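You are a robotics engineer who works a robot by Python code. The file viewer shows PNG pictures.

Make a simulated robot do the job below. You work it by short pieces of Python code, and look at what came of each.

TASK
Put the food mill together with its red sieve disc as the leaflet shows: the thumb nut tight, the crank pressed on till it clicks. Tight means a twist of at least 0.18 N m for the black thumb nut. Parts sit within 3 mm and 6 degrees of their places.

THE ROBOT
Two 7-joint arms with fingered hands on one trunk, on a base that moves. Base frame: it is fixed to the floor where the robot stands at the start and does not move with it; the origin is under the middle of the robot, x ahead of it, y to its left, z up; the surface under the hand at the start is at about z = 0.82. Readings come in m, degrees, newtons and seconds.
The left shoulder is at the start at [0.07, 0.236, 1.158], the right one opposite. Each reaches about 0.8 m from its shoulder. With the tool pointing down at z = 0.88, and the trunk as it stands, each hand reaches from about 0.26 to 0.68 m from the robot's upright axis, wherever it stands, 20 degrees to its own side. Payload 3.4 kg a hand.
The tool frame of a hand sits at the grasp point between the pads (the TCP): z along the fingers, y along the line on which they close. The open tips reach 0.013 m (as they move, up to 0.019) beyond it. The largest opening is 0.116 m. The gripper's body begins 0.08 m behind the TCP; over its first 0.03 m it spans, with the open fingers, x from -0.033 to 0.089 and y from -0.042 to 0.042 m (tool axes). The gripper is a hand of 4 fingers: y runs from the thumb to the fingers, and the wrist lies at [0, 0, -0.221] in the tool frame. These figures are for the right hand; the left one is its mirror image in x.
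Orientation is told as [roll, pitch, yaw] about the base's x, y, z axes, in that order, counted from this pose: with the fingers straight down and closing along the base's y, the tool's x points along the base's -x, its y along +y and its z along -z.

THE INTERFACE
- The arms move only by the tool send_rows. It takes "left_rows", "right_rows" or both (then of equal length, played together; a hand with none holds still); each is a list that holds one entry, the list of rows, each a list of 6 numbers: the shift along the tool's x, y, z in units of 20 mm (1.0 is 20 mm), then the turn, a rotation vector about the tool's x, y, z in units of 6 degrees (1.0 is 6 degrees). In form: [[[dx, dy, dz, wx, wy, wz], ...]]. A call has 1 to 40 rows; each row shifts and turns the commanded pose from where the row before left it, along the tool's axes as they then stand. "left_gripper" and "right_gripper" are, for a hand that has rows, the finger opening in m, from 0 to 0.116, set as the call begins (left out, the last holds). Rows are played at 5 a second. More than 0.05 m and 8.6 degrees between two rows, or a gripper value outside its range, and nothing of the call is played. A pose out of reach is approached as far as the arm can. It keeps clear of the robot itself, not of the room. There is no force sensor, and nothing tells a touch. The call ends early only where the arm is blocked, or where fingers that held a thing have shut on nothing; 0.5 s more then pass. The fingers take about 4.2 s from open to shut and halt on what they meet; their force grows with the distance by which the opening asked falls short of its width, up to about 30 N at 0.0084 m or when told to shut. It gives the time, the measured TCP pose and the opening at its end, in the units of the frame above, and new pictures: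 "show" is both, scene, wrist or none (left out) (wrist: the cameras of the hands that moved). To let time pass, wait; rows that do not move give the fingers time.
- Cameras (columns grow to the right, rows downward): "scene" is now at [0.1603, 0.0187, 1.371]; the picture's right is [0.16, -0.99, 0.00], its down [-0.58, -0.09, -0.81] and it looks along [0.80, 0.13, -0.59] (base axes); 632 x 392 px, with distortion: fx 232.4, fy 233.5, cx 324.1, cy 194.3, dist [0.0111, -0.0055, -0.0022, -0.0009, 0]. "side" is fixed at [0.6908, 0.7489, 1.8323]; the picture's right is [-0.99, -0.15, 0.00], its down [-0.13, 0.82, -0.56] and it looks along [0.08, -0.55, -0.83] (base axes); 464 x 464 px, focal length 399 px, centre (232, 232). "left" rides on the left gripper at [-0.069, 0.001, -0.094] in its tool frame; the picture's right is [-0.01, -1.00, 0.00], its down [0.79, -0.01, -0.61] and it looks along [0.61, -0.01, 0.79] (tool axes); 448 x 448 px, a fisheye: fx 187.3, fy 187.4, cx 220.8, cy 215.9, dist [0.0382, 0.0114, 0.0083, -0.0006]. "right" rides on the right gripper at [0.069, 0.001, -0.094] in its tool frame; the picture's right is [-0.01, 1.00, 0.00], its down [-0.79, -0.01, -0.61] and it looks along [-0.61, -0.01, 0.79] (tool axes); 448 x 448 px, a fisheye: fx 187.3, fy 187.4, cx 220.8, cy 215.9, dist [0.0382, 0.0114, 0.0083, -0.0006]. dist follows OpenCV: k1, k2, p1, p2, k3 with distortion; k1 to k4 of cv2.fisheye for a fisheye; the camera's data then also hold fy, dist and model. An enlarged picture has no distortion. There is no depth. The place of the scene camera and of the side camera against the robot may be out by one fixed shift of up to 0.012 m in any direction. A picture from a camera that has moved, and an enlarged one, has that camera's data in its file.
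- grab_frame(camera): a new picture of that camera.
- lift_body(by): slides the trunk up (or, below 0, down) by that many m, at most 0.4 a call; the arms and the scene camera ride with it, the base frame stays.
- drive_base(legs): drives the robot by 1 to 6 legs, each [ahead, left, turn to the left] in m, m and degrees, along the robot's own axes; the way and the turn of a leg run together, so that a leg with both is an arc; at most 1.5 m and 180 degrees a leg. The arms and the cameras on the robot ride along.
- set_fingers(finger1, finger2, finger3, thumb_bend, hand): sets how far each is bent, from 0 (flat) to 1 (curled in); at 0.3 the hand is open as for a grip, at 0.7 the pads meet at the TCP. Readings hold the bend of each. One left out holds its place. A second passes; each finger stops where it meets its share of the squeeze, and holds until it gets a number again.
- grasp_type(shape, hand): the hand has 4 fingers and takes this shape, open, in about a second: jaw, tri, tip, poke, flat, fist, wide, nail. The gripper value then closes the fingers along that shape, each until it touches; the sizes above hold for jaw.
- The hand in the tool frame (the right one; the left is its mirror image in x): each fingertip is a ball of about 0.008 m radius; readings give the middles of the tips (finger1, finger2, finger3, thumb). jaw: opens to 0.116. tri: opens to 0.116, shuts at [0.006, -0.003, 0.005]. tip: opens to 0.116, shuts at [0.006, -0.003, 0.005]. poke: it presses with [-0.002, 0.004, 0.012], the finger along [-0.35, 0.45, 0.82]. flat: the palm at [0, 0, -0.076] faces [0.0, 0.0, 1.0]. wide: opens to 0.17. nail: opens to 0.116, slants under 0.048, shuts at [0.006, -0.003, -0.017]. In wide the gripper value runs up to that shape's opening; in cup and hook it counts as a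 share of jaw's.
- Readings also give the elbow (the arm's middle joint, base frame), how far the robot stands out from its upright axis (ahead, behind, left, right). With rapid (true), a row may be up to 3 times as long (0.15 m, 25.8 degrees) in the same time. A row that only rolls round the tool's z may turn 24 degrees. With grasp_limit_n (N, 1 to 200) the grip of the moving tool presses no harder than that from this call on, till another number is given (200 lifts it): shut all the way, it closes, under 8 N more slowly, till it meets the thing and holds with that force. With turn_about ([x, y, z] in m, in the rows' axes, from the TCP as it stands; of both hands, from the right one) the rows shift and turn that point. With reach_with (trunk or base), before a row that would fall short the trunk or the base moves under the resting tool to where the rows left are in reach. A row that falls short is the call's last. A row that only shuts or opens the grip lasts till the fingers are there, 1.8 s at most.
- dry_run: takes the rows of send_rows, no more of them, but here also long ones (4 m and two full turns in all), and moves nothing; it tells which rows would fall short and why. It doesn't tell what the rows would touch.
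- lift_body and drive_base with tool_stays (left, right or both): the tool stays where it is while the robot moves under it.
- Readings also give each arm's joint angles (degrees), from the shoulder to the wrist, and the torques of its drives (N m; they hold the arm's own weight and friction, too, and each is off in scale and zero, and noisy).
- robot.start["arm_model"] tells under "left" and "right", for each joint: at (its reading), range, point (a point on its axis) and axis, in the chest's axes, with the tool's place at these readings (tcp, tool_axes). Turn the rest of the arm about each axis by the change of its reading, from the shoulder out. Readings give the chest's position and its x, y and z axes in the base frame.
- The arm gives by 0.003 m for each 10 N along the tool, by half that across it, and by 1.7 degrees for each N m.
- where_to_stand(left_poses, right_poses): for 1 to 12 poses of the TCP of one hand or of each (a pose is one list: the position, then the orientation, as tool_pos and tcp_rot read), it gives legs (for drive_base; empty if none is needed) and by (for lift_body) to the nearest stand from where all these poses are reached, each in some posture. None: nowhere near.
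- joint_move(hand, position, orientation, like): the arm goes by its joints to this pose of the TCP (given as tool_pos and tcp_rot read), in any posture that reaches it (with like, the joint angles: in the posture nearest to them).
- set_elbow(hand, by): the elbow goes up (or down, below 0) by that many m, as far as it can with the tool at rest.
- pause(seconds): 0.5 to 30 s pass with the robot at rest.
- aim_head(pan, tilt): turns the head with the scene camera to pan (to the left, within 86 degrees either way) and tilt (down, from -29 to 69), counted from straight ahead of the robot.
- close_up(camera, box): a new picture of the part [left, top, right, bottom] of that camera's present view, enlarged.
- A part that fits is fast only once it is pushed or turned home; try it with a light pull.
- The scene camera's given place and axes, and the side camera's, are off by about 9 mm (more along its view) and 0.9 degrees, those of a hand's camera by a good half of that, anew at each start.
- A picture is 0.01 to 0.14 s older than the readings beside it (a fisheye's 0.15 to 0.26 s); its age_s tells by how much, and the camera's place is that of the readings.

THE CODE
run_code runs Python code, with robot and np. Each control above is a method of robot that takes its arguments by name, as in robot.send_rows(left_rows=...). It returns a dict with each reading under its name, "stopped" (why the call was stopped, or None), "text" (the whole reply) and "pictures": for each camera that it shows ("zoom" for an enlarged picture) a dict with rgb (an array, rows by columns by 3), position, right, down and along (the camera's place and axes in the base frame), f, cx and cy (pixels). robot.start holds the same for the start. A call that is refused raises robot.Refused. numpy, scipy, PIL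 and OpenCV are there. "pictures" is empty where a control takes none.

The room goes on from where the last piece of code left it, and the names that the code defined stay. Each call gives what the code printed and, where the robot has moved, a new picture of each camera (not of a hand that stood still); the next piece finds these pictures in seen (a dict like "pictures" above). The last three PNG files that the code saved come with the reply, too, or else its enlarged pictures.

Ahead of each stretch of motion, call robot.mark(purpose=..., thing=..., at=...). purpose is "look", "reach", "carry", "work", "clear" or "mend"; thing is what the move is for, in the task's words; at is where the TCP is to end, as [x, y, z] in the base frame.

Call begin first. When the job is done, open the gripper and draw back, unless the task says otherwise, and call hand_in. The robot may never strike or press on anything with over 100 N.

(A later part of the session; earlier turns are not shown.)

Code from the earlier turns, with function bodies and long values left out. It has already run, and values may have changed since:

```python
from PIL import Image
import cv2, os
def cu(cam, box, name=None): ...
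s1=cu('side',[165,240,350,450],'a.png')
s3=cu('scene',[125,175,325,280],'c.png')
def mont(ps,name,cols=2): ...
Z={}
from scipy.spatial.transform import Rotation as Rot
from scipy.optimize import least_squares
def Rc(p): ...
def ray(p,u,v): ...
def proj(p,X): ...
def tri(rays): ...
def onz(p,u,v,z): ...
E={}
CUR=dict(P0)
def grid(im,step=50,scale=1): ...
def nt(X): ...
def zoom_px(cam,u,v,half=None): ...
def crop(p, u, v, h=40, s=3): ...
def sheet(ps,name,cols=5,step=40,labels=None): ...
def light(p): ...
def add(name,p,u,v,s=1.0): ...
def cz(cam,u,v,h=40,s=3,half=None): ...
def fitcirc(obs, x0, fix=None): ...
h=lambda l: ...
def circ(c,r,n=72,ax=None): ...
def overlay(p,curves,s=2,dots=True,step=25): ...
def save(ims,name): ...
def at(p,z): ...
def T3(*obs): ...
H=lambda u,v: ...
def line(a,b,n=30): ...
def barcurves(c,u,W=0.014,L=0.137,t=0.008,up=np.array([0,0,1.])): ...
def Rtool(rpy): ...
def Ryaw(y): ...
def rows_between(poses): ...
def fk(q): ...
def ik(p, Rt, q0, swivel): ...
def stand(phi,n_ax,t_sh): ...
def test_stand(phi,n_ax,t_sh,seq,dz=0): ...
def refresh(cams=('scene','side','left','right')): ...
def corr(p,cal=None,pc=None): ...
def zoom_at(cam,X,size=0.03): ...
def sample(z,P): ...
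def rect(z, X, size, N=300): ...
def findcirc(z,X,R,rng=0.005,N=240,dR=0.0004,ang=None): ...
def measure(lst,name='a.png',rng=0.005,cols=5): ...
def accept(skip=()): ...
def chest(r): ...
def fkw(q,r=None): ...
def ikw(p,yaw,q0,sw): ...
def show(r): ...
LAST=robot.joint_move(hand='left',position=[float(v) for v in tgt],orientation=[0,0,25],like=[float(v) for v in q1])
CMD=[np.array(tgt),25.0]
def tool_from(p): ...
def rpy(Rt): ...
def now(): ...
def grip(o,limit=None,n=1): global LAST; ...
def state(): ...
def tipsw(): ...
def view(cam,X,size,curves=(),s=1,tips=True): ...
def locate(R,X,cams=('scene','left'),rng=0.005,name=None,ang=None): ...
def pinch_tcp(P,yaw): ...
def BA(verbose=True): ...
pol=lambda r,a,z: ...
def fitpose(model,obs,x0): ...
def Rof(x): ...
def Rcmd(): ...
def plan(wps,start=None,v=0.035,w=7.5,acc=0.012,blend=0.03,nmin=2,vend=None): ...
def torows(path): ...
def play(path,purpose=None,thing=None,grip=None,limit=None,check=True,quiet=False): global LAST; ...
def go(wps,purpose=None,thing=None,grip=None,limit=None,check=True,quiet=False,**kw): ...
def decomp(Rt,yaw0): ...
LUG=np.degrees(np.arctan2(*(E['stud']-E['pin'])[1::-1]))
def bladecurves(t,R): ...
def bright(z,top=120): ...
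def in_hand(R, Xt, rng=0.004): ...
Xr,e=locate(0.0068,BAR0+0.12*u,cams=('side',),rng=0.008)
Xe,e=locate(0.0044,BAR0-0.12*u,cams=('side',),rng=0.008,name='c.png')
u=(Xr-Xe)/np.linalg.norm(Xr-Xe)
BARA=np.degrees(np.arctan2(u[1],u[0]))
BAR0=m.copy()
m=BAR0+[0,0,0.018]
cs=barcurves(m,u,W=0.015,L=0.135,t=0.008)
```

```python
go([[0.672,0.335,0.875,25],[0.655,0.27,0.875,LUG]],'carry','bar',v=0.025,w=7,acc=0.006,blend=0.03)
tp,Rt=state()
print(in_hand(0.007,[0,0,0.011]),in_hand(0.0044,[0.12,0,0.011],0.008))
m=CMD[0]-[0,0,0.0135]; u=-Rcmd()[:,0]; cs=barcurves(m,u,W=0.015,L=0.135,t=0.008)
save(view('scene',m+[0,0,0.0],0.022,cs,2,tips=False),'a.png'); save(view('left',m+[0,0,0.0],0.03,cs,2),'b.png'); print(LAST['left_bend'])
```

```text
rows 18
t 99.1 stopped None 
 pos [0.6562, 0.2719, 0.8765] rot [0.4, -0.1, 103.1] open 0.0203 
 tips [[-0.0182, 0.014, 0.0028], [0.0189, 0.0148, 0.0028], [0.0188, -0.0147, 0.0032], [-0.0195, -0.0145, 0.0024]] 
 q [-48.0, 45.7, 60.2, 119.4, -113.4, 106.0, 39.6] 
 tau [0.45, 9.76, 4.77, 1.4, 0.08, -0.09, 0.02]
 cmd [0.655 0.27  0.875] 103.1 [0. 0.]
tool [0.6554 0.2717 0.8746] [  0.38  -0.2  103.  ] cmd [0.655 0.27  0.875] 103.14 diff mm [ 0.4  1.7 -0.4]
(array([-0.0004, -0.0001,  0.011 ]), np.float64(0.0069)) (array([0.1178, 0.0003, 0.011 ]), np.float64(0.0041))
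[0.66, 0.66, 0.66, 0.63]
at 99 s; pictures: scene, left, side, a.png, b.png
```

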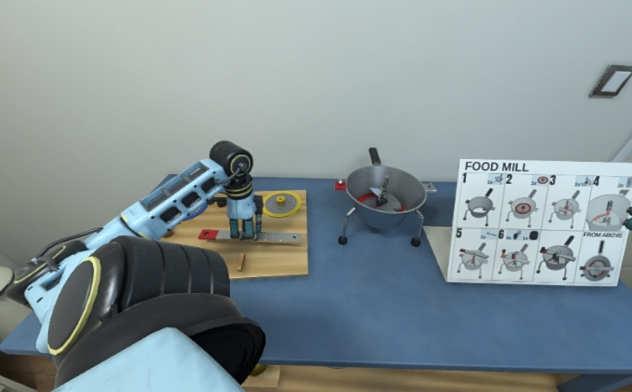

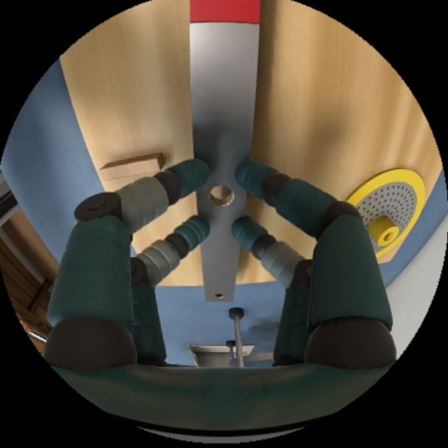

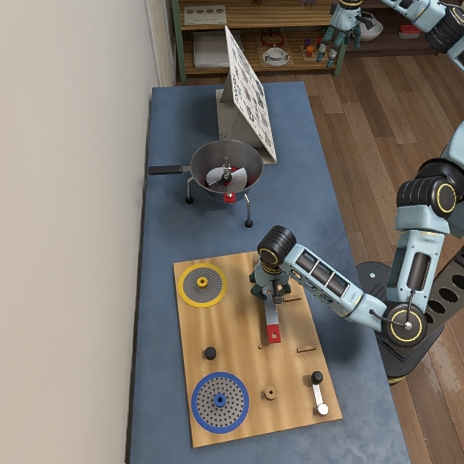

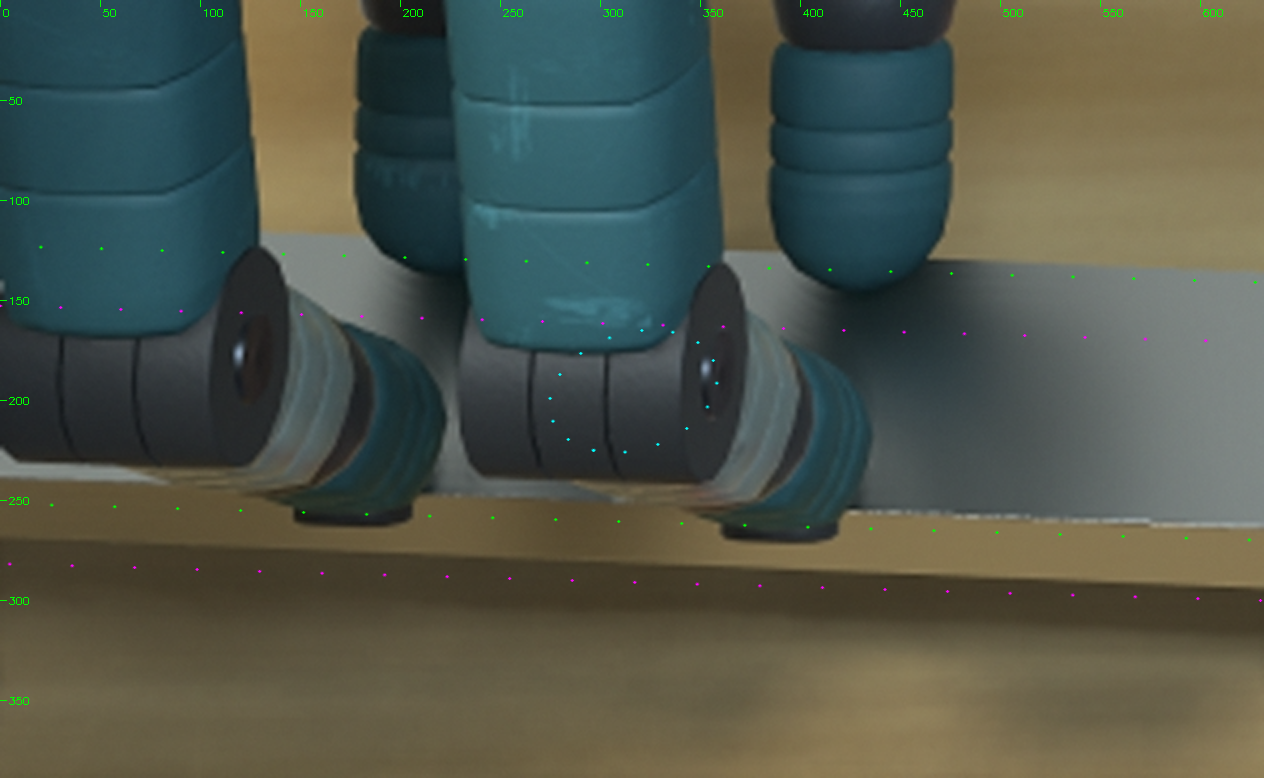

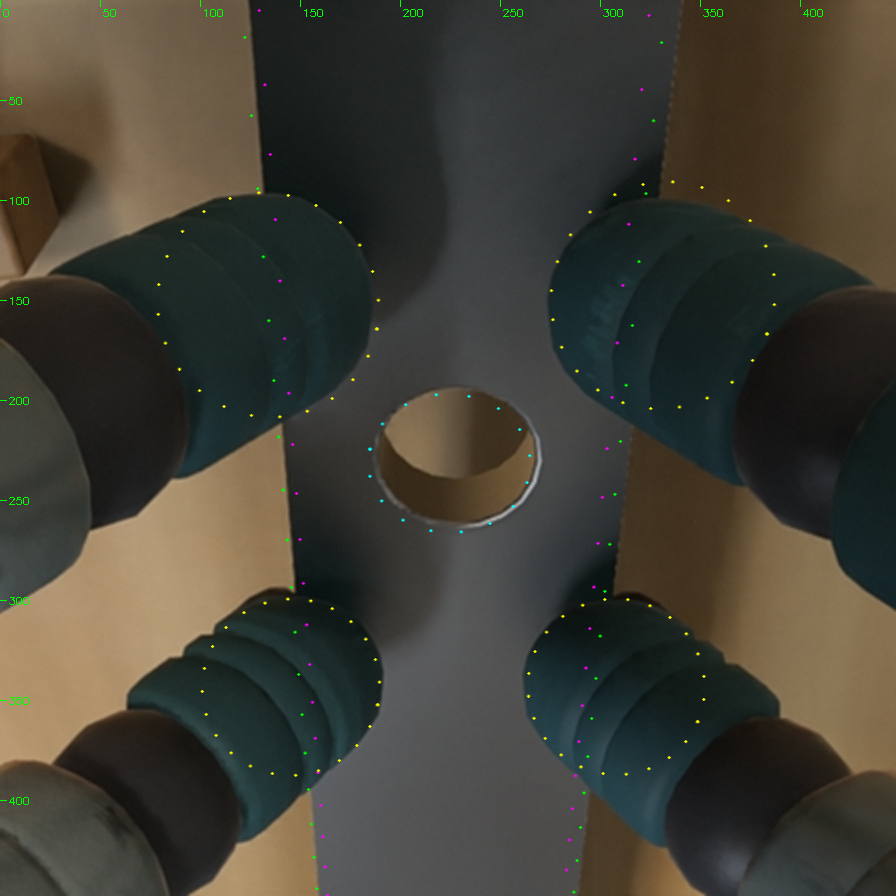

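```python
X,e=locate(0.0035,E['top'],cams=('scene','side'),rng=0.005); print(X,e,X-E['top']); E['top']=X
ctr=(E['stud']+E['pin'])/2; print(ctr)
tx,ty=ctr[0]-0.0015,ctr[1]-0.0008
go([[0.665,0.25,1.06],[tx,ty,1.06],[tx,ty,1.036]],'carry','bar',v=0.028,acc=0.005,blend=[0.06,0.02],vend=0.004)
tp,Rt=state()
print(in_hand(0.007,[0,0,0.011]),in_hand(0.0044,[0.12,0,0.011],0.008))
def barpose(zguess,name='c.png'):
    u=-Rcmd()[:,0]; m=np.array([CMD[0][0]+0.001,CMD[0][1]+0.0005,zguess]); out=[]; ims=[]
    for R_,k in ((0.0068,0.12),(0.0044,-0.12)):
        X,e=locate(R_,m+k*u,cams=('scene','side'),rng=0.006,name='t.png'); out.append(X); ims.append(np.array(Image.open('t.png'))); print(X,e)
    os.remove('t.png'); save(ims,name); return out
Xr,Xe=barpose(CMD[0][2]-0.013)
print('red-stud',(Xr-E['stud'])*1000,'end-pin',(Xe-E['pin'])*1000,'mid-top',((Xr+Xe)/2-E['top'])*1000,np.linalg.norm(Xr-Xe))
m=(Xr+Xe)/2; u=(Xr-Xe)/np.linalg.norm(Xr-Xe); cs=barcurves(m,u,W=0.015,L=0.135,t=0.008)+[circ(E['stud'],0.005,12),circ(E['pin'],0.001,6),circ(E['top'],0.0035,12)]
save([view('scene',E['stud']+[0,0,0.008],0.022,cs,1,tips=False),view('scene',E['pin']+[0,0,0.011],0.022,cs,1,tips=False)],'a.png')
save([view('side',E['stud']+[0,0,0.008],0.022,cs,1,tips=False),view('side',E['pin']+[0,0,0.011],0.022,cs,1,tips=False),view('left',m,0.015,cs,1,tips=False)],'b.png')
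```

```text
scene [ 0.8229 -0.0614  1.0095] 3.5
   side [ 0.8229 -0.0613  1.0095] 3.5
[ 0.8229 -0.0614  1.0095] [0.0, 0.0] [ 0. -0. -0.]
[ 0.8225 -0.0601  0.9936]
Traceback (most recent call last):
  File "code59", line 5, in <module>
    go([[0.665,0.25,1.06],[tx,ty,1.06],[tx,ty,1.036]],'carry','bar',v=0.028,acc=0.005,blend=[0.06,0.02],vend=0.004)
    ~~^^^^^^^^^^^^^^^^^^^^^^^^^^^^^^^^^^^^^^^^^^^^^^^^^^^^^^^^^^^^^^^^^^^^^^^^^^^^^^^^^^^^^^^^^^^^^^^^^^^^^^^^^^^^^
  File "code43", line 41, in go
    return play(plan(wps,**kw),purpose,thing,grip,limit,check,quiet)
  File "code43", line 30, in play
    if not t.startswith('every row'): raise RuntimeError(t)
                                      ^^^^^^^^^^^^^^^^^^^^^
RuntimeError: left hand would fall short: row 9 (row 9: joint 1, 6 at its end (1 is at the shoulder); short by 0.024 m and 0.0 degrees; another posture of the arm reaches the last pose; with reach_with the robot looks for a place from which the rows are in reach)
left fingertips at the last pose, as now bent (base frame): [[0.804, -0.045, 1.031], [0.813, -0.082, 1.031], [0.841, -0.075, 1.031], [0.833, -0.038, 1.031]]
at 99 s; pictures: scene, side, 462_zoom.png, 463_zoom.png
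```

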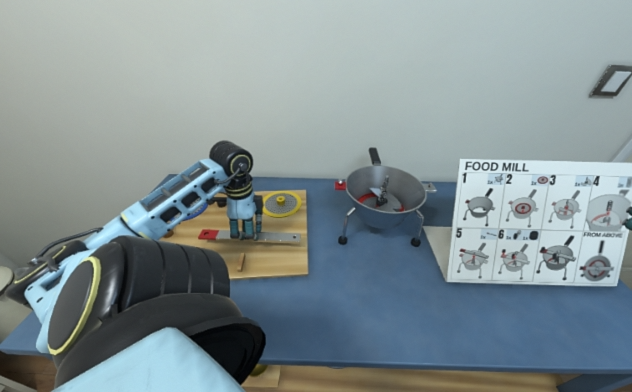

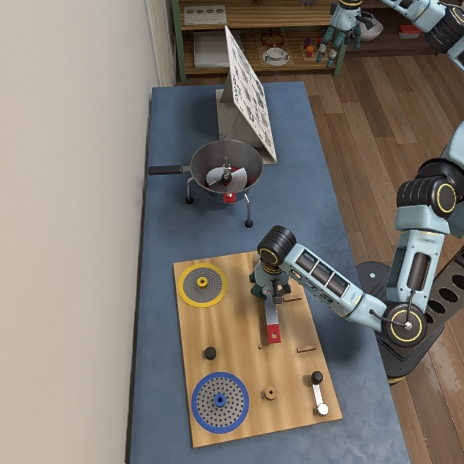

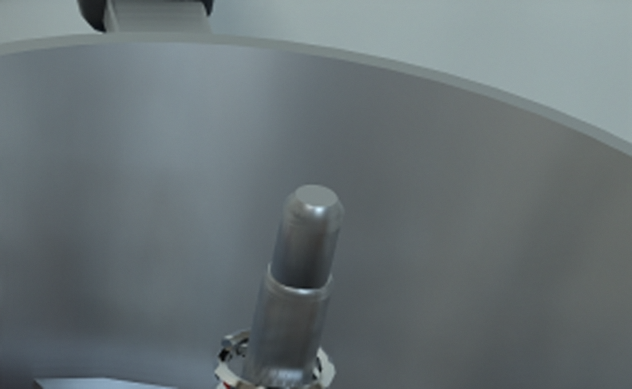

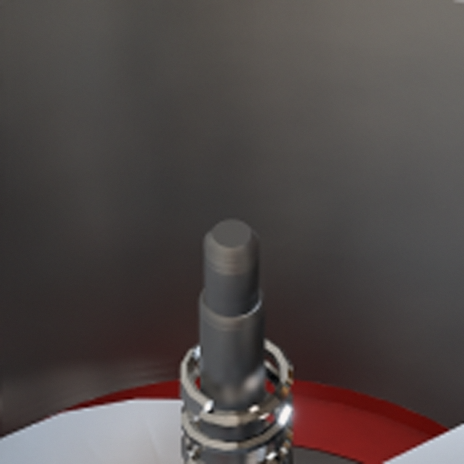

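```python
def dry(wps,**kw):
    rows=torows(plan(wps,**kw)); return len(rows),robot.dry_run(left_rows=[rows])['text'].split('\n')[0][:200]
for W in ([[0.745,0.27,1.055],[tx,ty,1.058],[tx,ty,0.99]],
          [[0.72,0.26,1.055],[tx,ty,1.058],[tx,ty,0.99]],
          [[0.73,0.28,0.95],[0.76,0.24,1.058],[tx,ty,1.058],[tx,ty,0.99]]):
    print(dry(W,v=0.028,acc=0.005,blend=[0.05]*(len(W)-2)+[0.02],vend=0.004))
```

```text
(27, 'every row is in reach')
(27, 'every row is in reach')
(27, 'every row is in reach')
at 99 s; pictures: scene, side
```

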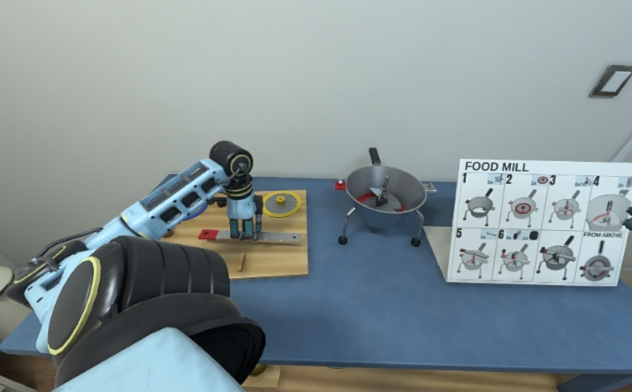

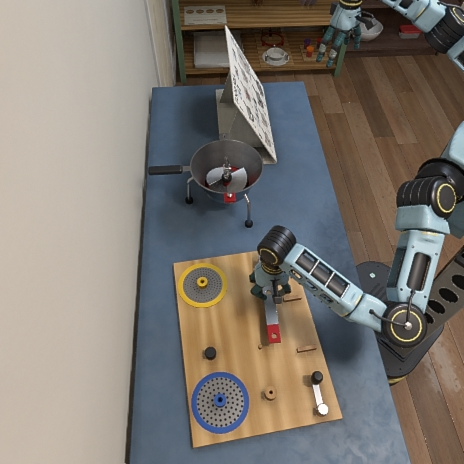

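```python
go([[0.745,0.27,1.058],[tx,ty,1.058],[tx,ty,1.036]],'carry','bar',v=0.021,acc=0.005,blend=[0.05,0.02],vend=0.004)
tp,Rt=state()
print(in_hand(0.007,[0,0,0.011]),in_hand(0.0044,[0.12,0,0.011],0.008))
def barpose(zguess,name='c.png'):
    u=-Rcmd()[:,0]; m=np.array([CMD[0][0]+0.001,CMD[0][1]+0.0005,zguess]); out=[]; ims=[]
    for R_,k in ((0.0068,0.12),(0.0044,-0.12)):
        X,e=locate(R_,m+k*u,cams=('scene','side'),rng=0.006,name='t.png'); out.append(X); ims.append(np.array(Image.open('t.png'))); print(X,e)
    os.remove('t.png'); save(ims,name); return out
Xr,Xe=barpose(CMD[0][2]-0.013)
print('red-stud',(Xr-E['stud'])*1000,'end-pin',(Xe-E['pin'])*1000,'mid-top',((Xr+Xe)/2-E['top'])*1000,np.linalg.norm(Xr-Xe))
m=(Xr+Xe)/2; u=(Xr-Xe)/np.linalg.norm(Xr-Xe); cs=barcurves(m,u,W=0.015,L=0.135,t=0.008)+[circ(E['stud'],0.005,12),circ(E['pin'],0.001,6),circ(E['top'],0.0035,12)]
save([view('scene',E['stud']+[0,0,0.008],0.022,cs,1,tips=False),view('scene',E['pin']+[0,0,0.011],0.022,cs,1,tips=False)],'a.png')
save([view('side',E['stud']+[0,0,0.008],0.022,cs,1,tips=False),view('side',E['pin']+[0,0,0.011],0.022,cs,1,tips=False),view('left',m,0.015,cs,1,tips=False)],'b.png')
```

```text
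rows 31
t 105.9 stopped None 
 pos [0.8225, -0.0595, 1.0345] rot [0.4, -0.1, 103.1] open 0.0203 
 tips [[-0.0182, 0.014, 0.0028], [0.0189, 0.0148, 0.0028], [0.0188, -0.0147, 0.0032], [-0.0195, -0.0145, 0.0024]] 
 q [-57.6, 137.9, 51.0, 62.3, -61.8, 87.9, 61.7] 
 tau [11.28, 3.48, 4.14, -2.65, 0.0, -0.15, 0.01]
 cmd [ 0.821  -0.0609  1.036 ] 103.1 [0. 0.]
tool [ 0.8221 -0.0592  1.0333] [  0.47  -0.09 102.88] cmd [ 0.821  -0.0609  1.036 ] 103.14 diff mm [ 1.1  1.7 -2.7]
(array([-0.0004, -0.    ,  0.011 ]), np.float64(0.0069)) (array([0.1178, 0.0003, 0.011 ]), np.float64(0.0041))
   scene [0.7951 0.0577 1.023 ] 6.5
   side [0.7953 0.0579 1.023 ] 6.8
[0.7953 0.0578 1.0228] [0.0, 0.0]
   scene [ 0.8452 -0.1753  1.023 ] 4.1
   side [ 0.844  -0.1722  1.023 ] 4.5
[ 0.8445 -0.1746  1.0224] [0.0011, 0.0011]
red-stud [ 0.2404  0.6083 26.4679] end-pin [-5.2975  2.7903 31.6352] mid-top [-3.006   2.9817 13.1358] 0.23748284540560846
at 106 s; pictures: scene, left, side, c.png, a.png, b.png
```

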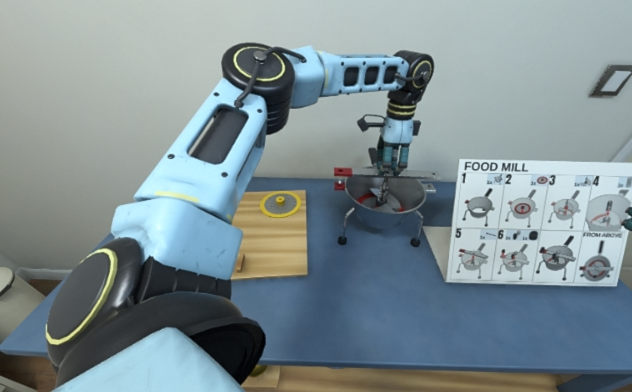

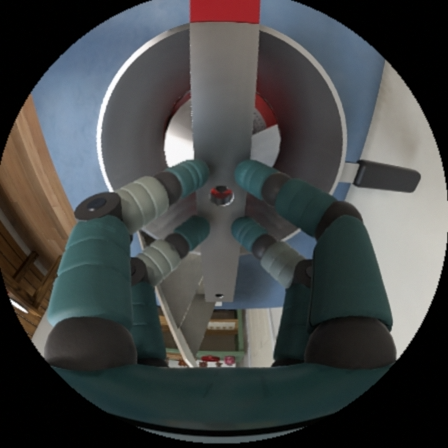

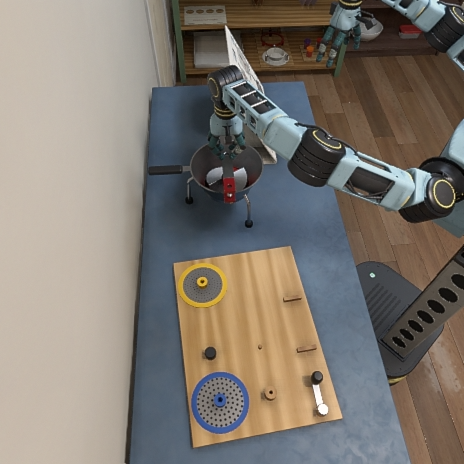

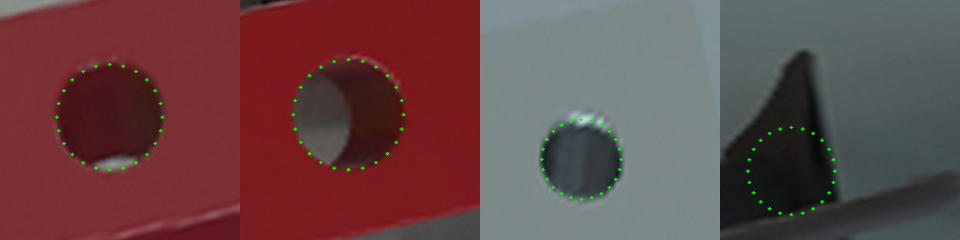

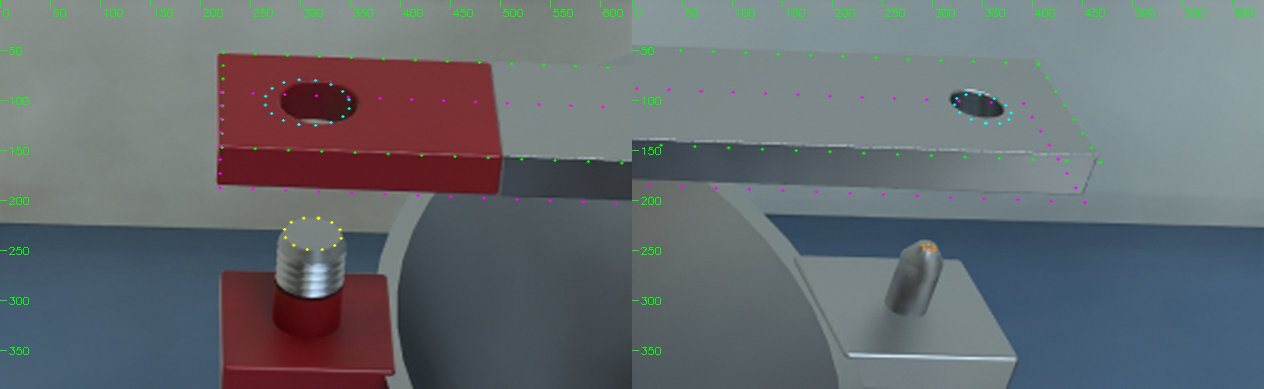

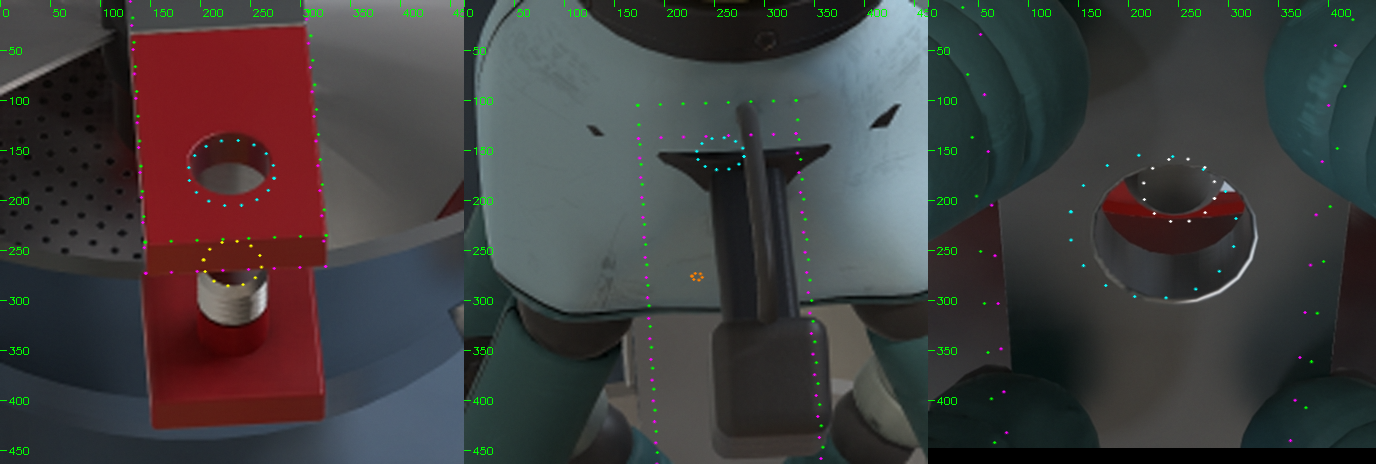

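```python
BARM=dict(r=np.array([0.1202,0,0]),m=np.zeros(3),e=np.array([-0.1202,0,0]))
def barfit(t0,yaw0,use=(('r','scene'),('r','side'),('m','side'),('m','left'),('e','scene'),('e','left')),name='c.png',dz=None):
    R_=Rot.from_euler('z',yaw0,degrees=True).as_matrix(); obs=[]; ims=[]
    for k,cam in use:
        X=t0+R_@BARM[k]; r_=0.0044 if k=='e' else 0.0069
        z=zoom_at(cam,X,r_+0.009); Y,r,im=findcirc(z,X,r_,0.006); obs.append((k,z,tuple(proj(corr(z),Y)))); ims.append(im); print(k,cam,Y,round(r*1000,1))
    save(ims,name); return obs
obs=barfit(np.array([0.8225,-0.0595,1.022]),LUG)
t,R=fitpose(BARM,obs,np.r_[0.8225,-0.0595,1.022,0,0,LUG])
print('u',R[:,0],np.degrees(np.arctan2(R[1,0],R[0,0])))
for k,n in (('r','stud'),('m','top'),('e','pin')): print(k,(t+R@BARM[k]-E[n])*1000)
cs=barcurves(t,R[:,0],W=0.015,L=0.135,t=0.008)+[circ(E['stud'],0.005,12),circ(E['pin'],0.001,6),circ(E['top'],0.0035,12)]
save(view('side',t+R[:,0]*0.06,0.05,cs,2,tips=False),'a.png'); save(view('scene',t,0.025,cs,2,tips=False),'b.png')
```

```text
r scene [0.7967 0.058  1.022 ] 6.6
r side [0.7955 0.057  1.022 ] 6.8
m side [ 0.8223 -0.0591  1.022 ] 6.6
m left [ 0.8219 -0.0589  1.022 ] 6.9
e scene [ 0.8468 -0.1758  1.022 ] 4.1
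e left [ 0.8479 -0.1743  1.022 ] 4.1
fit [ 0.8222 -0.0593  1.0218] [-285.46 1284.89  101.94] leftoff [ 0.4 -0.3 -0.1] res [0.08 0.11 0.11 0.13 0.11 0.16]
u [-0.2224  0.9749  0.0084] 102.8489875513017
r [ 0.3829  0.6871 26.4551]
m [-0.7308  2.0402 12.341 ]
e [-0.8897  0.8287 30.0583]
at 106 s; pictures: c.png, a.png, b.png
```

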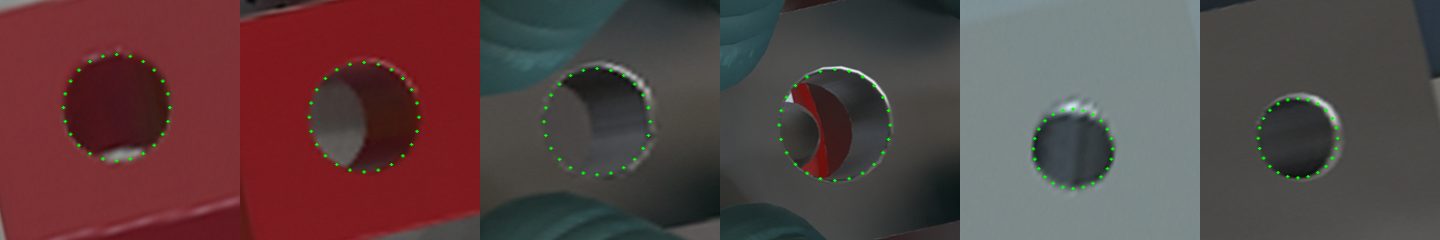

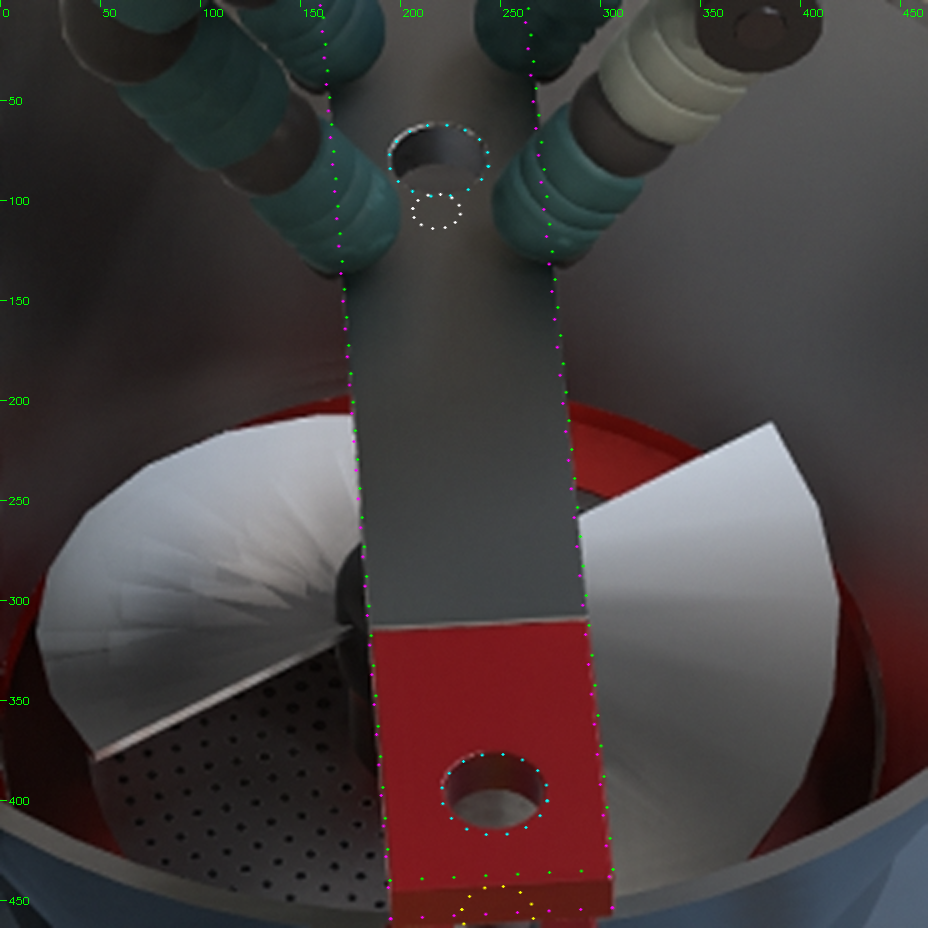

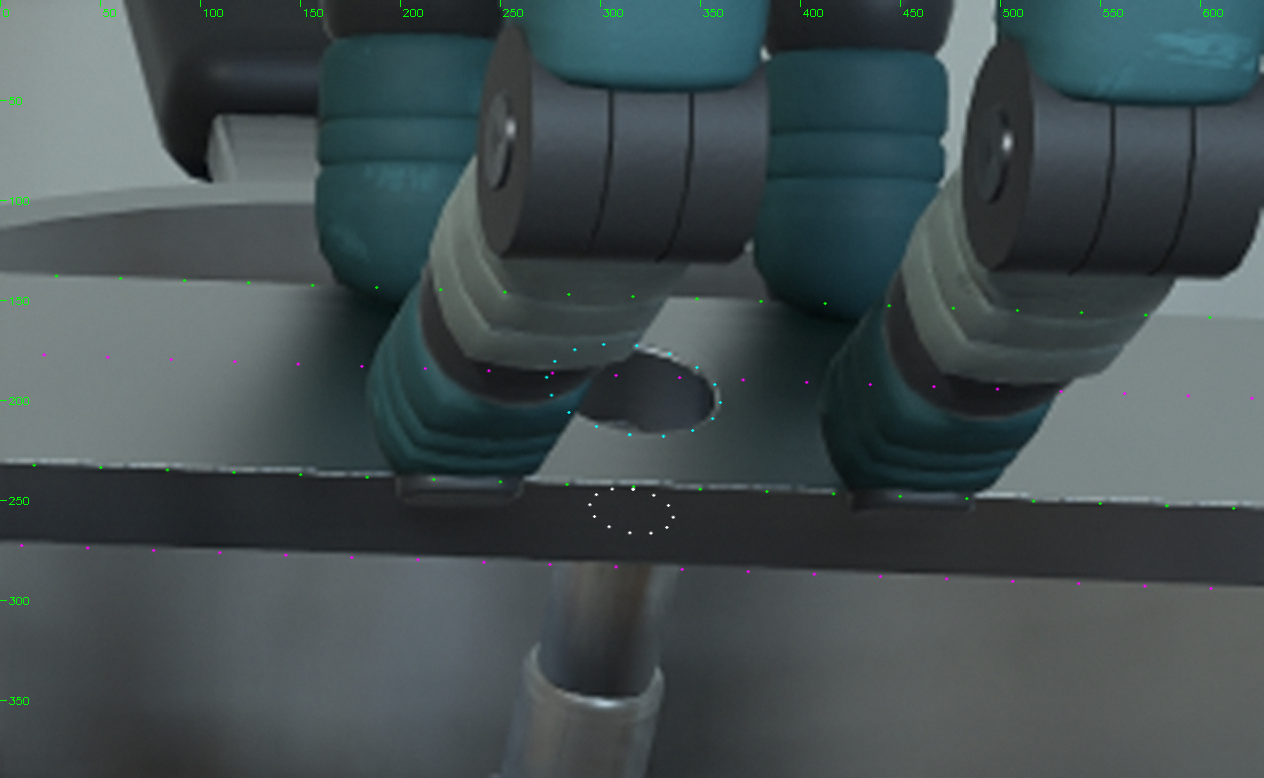

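```python
c=CMD[0]+[0.00035,-0.001,0]
go([[c[0],c[1],c[2]-0.003,CMD[1]+0.29,0,0.45],[c[0],c[1],c[2]-0.0155]],'carry','bar',v=0.004,acc=0.002,blend=0.001,w=2)
tp,Rt=state()
def fitpose(model,obs,x0):
    R_=[(model[n],p['cam'],*ray(corr(p),*uv)) for n,p,uv in obs]
    def pose(x): return x[:3],(Rot.from_rotvec([x[3],x[4],0],degrees=True)*Rot.from_euler('z',x[5],degrees=True)).as_matrix()
    def res(x):
        t,R=pose(x); r=[]
        for m,c,o,d in R_: r+=list(np.cross(t+R@m-o-(x[6:9] if c=='left' else 0),d)/0.0003)
        return np.r_[r,x[6:9]/0.001,x[3:5]/10]
    S=least_squares(res,np.r_[x0,0,0,0],x_scale=[.001]*3+[1]*3+[.001]*3)
    print('fit',S.x[:3],np.round(S.x[3:6],2),'leftoff',np.round(S.x[6:]*1000,1),'res',np.round(np.linalg.norm(S.fun[:-5].reshape(-1,3),axis=1)*.3,2))
    return pose(S.x)
def barcheck(zg):
    obs=barfit(np.array([ctr[0],ctr[1],zg]),LUG)
    t,R=fitpose(BARM,obs,np.r_[ctr[0],ctr[1],zg,0,0,LUG]); print('u',R[:,0],np.degrees(np.arctan2(R[1,0],R[0,0])))
    for k,n in (('r','stud'),('m','top'),('e','pin')): print(k,(t+R@BARM[k]-E[n])*1000)
    return t,R
def barviews(t,u):
    cs=barcurves(t,u,W=0.015,L=0.135,t=0.008)+[circ(E['stud'],0.005,12),circ(E['pin'],0.001,6),circ(E['top'],0.0035,12)]
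    save([view('scene',E['stud'],0.022,cs,1,tips=False),view('scene',E['pin'],0.022,cs,1,tips=False)],'a.png')
    save([view('side',E['stud'],0.022,cs,1,tips=False),view('side',t,0.022,cs,1,tips=False),view('left',t,0.015,cs,1,tips=False)],'b.png')
t,R=barcheck(1.006); barviews(t,R[:,0])
```

```text
rows 6
t 107.4 stopped None 
 pos [0.8219, -0.0618, 1.0193] rot [0.5, 0.3, 103.6] open 0.0203 
 tips [[-0.0182, 0.014, 0.0028], [0.0189, 0.0148, 0.0028], [0.0188, -0.0147, 0.0032], [-0.0195, -0.0145, 0.0024]] 
 q [-58.7, 137.5, 50.4, 63.5, -61.7, 85.4, 62.6] 
 tau [10.47, 4.66, 4.26, -2.69, 0.04, -0.18, 0.03]
 cmd [ 0.8213 -0.0619  1.0205] 103.4 [0.   0.45]
tool [ 0.823  -0.061   1.0175] [  0.37   0.41 103.41] cmd [ 0.8213 -0.0619  1.0205] 103.43 diff mm [ 1.7  0.9 -3. ]
r scene [0.7947 0.0554 1.006 ] 6.5
r side [0.7945 0.0552 1.006 ] 6.8
m side [ 0.8223 -0.0617  1.006 ] 6.8
m left [ 0.823  -0.0609  1.006 ] 6.9
e scene [ 0.8504 -0.1784  1.006 ] 4.1
e left [ 0.8506 -0.1781  1.006 ] 4.2
fit [ 0.8223 -0.0615  1.0062] [ -0.    -0.   103.38] leftoff [-0.5 -0.5  0.1] res [0.06 0.06 0.03 0.16 0.07 0.09]
u [-0.2314  0.9729 -0.    ] 103.37835334943804
r [-0.6037 -1.7126  9.7974]
m [-0.6349 -0.1117 -3.3002]
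e [ 0.2888 -1.0755 15.4338]
at 107 s; pictures: scene, left, side, c.png, a.png, b.png
```

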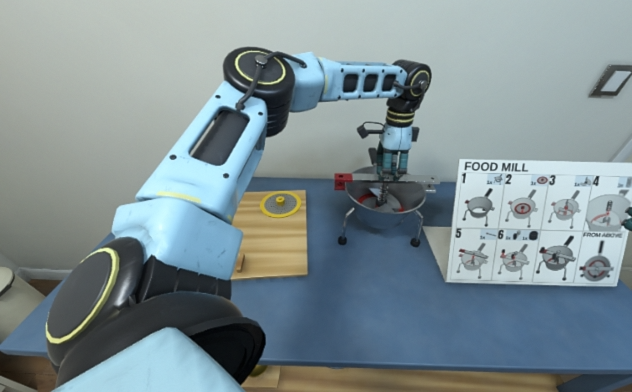

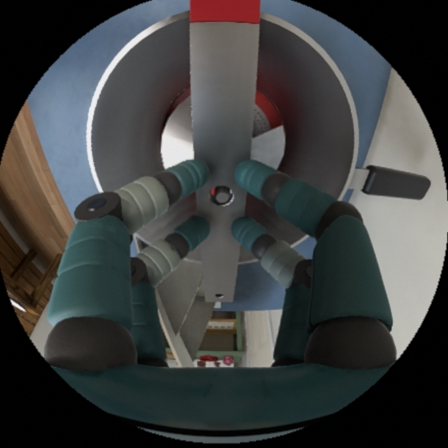

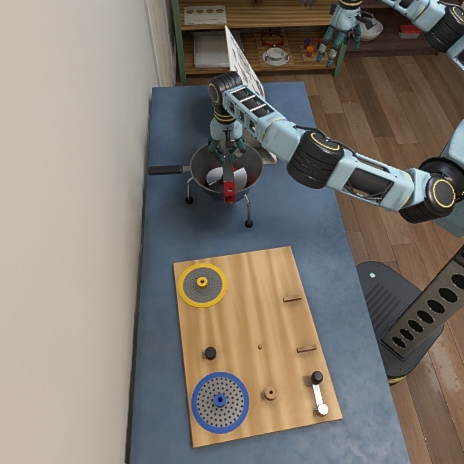

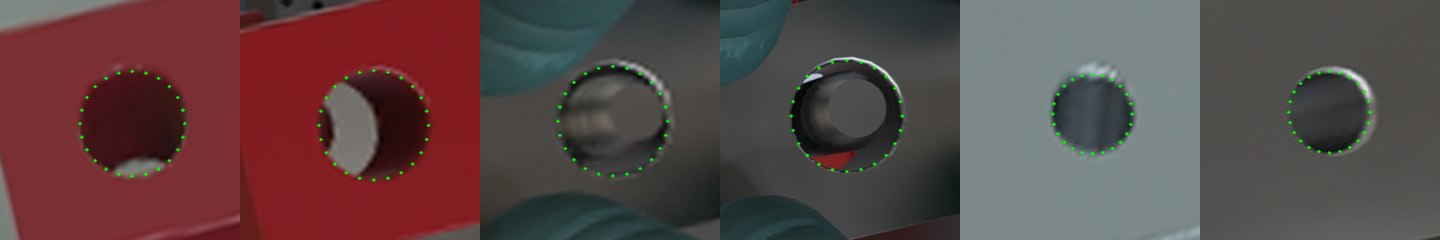

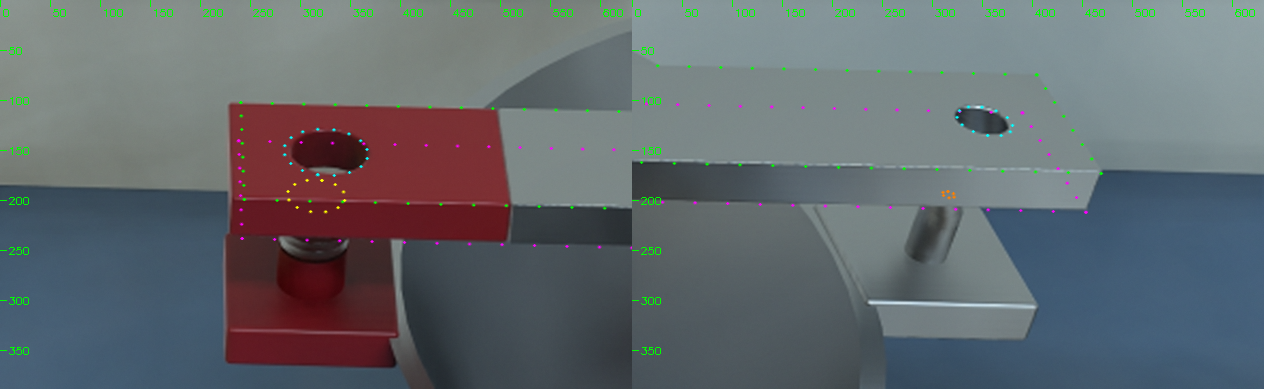

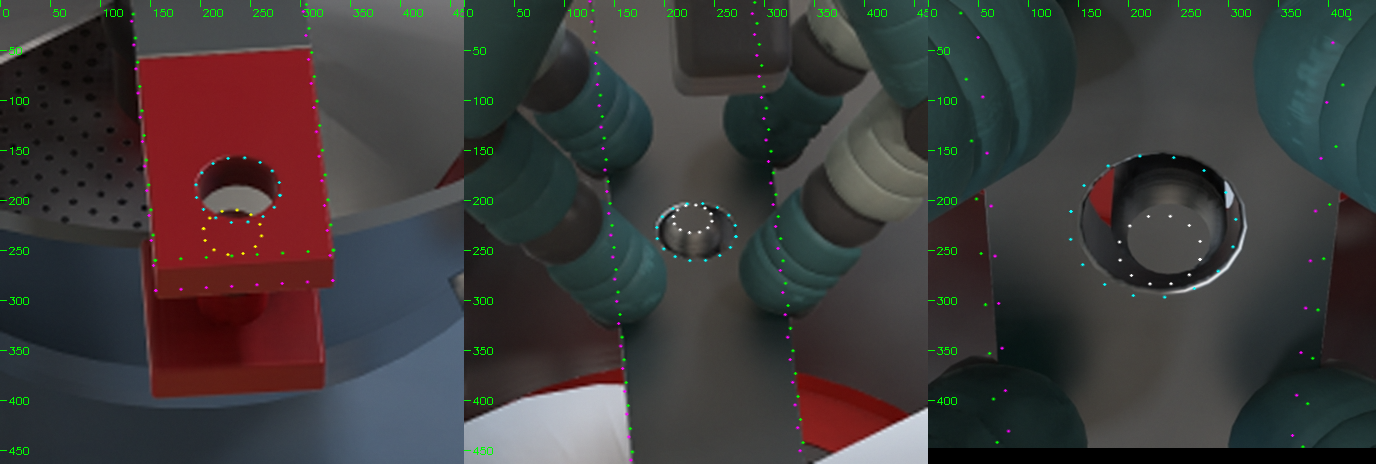

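```python
refresh(); t,R=barcheck(1.006)
d=(ctr-t)[:2]; dy=LUG-np.degrees(np.arctan2(R[1,0],R[0,0])); print(d,dy)
c=CMD[0]+np.r_[0.75*d,0]
go([[c[0],c[1],c[2]-0.001,CMD[1]+0.8*dy],[c[0],c[1],c[2]-0.0065]],'carry','bar',v=0.002,acc=0.002,blend=0.0005,w=2)
tp,Rt=state()
t,R=barcheck(0.9997); barviews(t,R[:,0])
```

```text
r scene [0.7947 0.0554 1.006 ] 6.5
r side [0.7945 0.0552 1.006 ] 6.8
m side [ 0.8223 -0.0617  1.006 ] 6.8
m left [ 0.823  -0.0609  1.006 ] 6.9
e scene [ 0.8504 -0.1784  1.006 ] 4.1
e left [ 0.8506 -0.1781  1.006 ] 4.2
fit [ 0.8223 -0.0615  1.0062] [  0.     0.   103.38] leftoff [-0.5 -0.5  0.1] res [0.06 0.06 0.03 0.15 0.07 0.09]
u [-0.2314  0.9729  0.    ] 103.37735220304687
r [-0.6007 -1.7103  9.8122]
m [-0.6339 -0.1099 -3.293 ]
e [ 0.2877 -1.0741 15.4333]
[0.0002 0.0014] -0.24064511496850116
rows 5
t 108.9 stopped None 
 pos [0.8232, -0.0605, 1.0115] rot [0.5, 0.3, 103.5] open 0.0203 
 tips [[-0.0182, 0.014, 0.0028], [0.0189, 0.0148, 0.0028], [0.0188, -0.0147, 0.0032], [-0.0195, -0.0145, 0.0024]] 
 q [-59.1, 137.1, 50.0, 63.9, -61.8, 84.5, 62.5] 
 tau [10.67, 3.22, 4.22, -2.62, -0.03, -0.13, 0.02]
 cmd [ 0.8214 -0.0609  1.014 ] 103.2 [0.   0.45]
tool [ 0.8241 -0.0598  1.0108] [  0.42   0.43 103.39] cmd [ 0.8214 -0.0609  1.014 ] 103.23 diff mm [ 2.7  1.  -3.2]
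r scene [0.7945 0.0564 0.9997] 6.6
r side [0.7953 0.057  0.9997] 6.8
m side [ 0.8231 -0.0599  0.9997] 6.8
m left [ 0.824  -0.0595  0.9997] 6.9
e scene [ 0.8504 -0.1771  0.9997] 4.1
e left [ 0.8515 -0.1764  0.9997] 4.1
fit [ 0.8232 -0.0604  0.9992] [ -0.05  -0.01 103.37] leftoff [-0.7 -0.5 -0.1] res [0.06 0.09 0.04 0.17 0.06 0.1 ]
u [-0.2312  0.9729 -0.0009] 103.3667268967426
r [ 0.2854 -0.5815  2.753 ]
m [  0.2305   1.0138 -10.236 ]
e [1.1304 0.0445 8.6065]
at 109 s; pictures: scene, left, side, c.png, a.png, b.png
```

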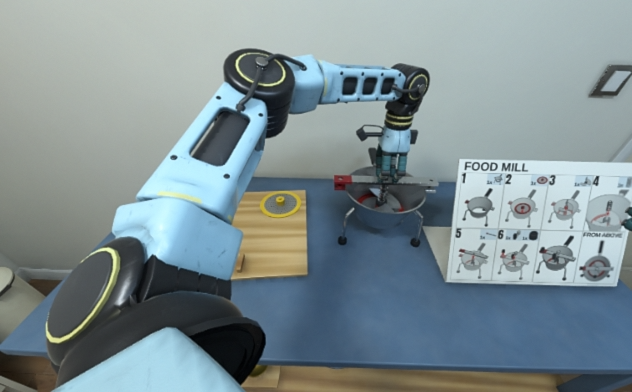

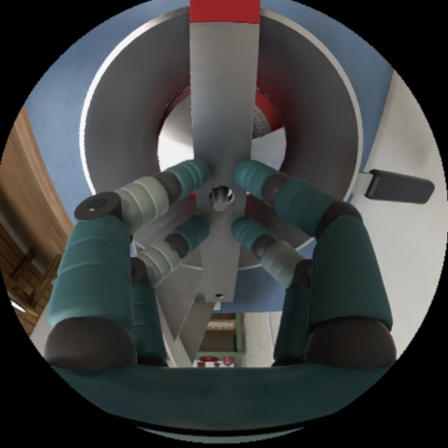

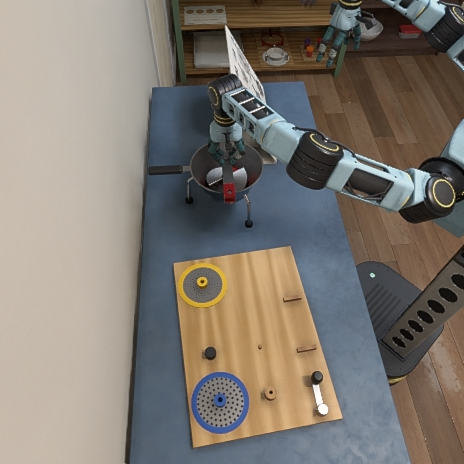

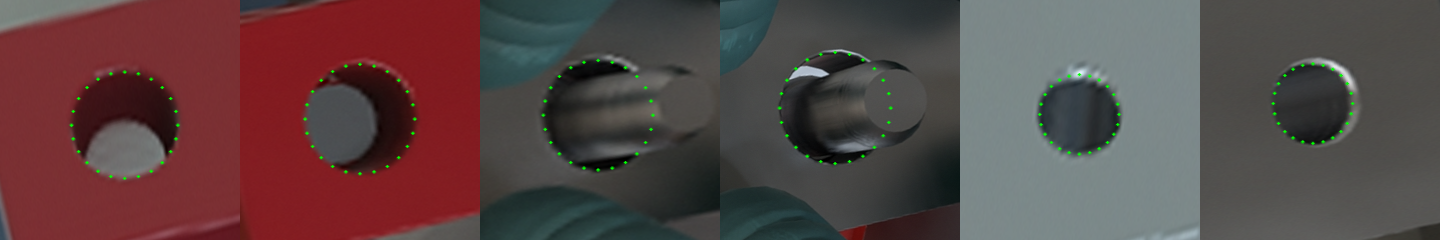

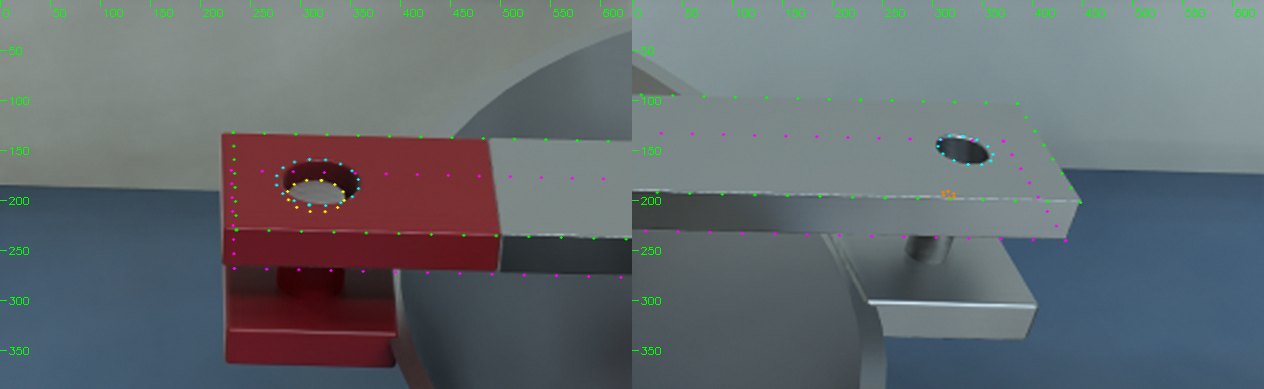

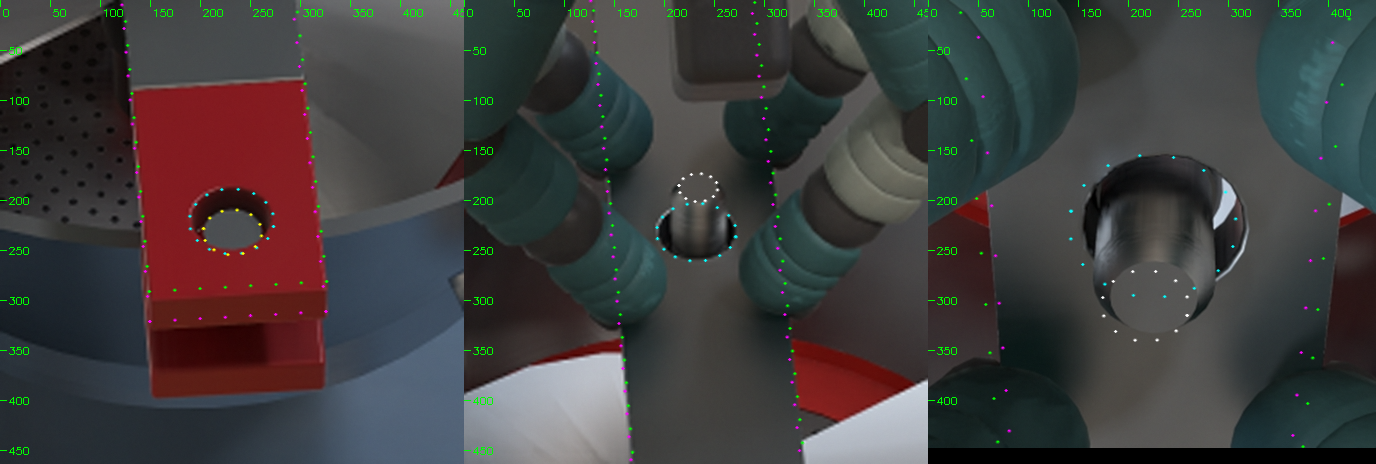

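```python
c=CMD[0]+[-0.0005,0,0]
go([[c[0],c[1],c[2]-0.002,CMD[1]-0.12],[c[0],c[1],c[2]-0.0145]],'carry','bar',v=0.003,acc=0.002,blend=0.001,w=2)
tp,Rt=state()
obs=barfit(np.array([ctr[0],ctr[1],0.9857]),LUG)
barviews(np.array([ctr[0],ctr[1],0.9857]),pol(1,LUG,0))
```

```text
rows 7
t 110.5 stopped None 
 pos [0.8234, -0.0613, 0.999] rot [0.2, 0.3, 103.2] open 0.0203 
 tips [[-0.0182, 0.014, 0.0028], [0.0189, 0.0148, 0.0028], [0.0188, -0.0147, 0.0032], [-0.0195, -0.0145, 0.0024]] 
 q [-59.9, 136.7, 49.3, 65.3, -62.3, 82.5, 62.8] 
 tau [9.21, 2.7, 3.2, -1.88, 0.15, 0.06, 0.03]
 cmd [ 0.8209 -0.0609  0.9995] 103.1 [0.   0.45]
tool [ 0.8219 -0.0604  0.9966] [  0.2    0.41 103.01] cmd [ 0.8209 -0.0609  0.9995] 103.11 diff mm [ 1.   0.4 -2.9]
r scene [0.7976 0.0572 0.9857] 6.5
r side [0.7953 0.0553 0.9857] 6.5
m side [ 0.8226 -0.0607  0.9857] 6.9
m left [ 0.8216 -0.0599  0.9857] 6.8
e scene [ 0.8502 -0.1775  0.9857] 4.3
e left [ 0.8484 -0.1767  0.9857] 4.2
at 111 s; pictures: scene, left, side, c.png, a.png, b.png
```

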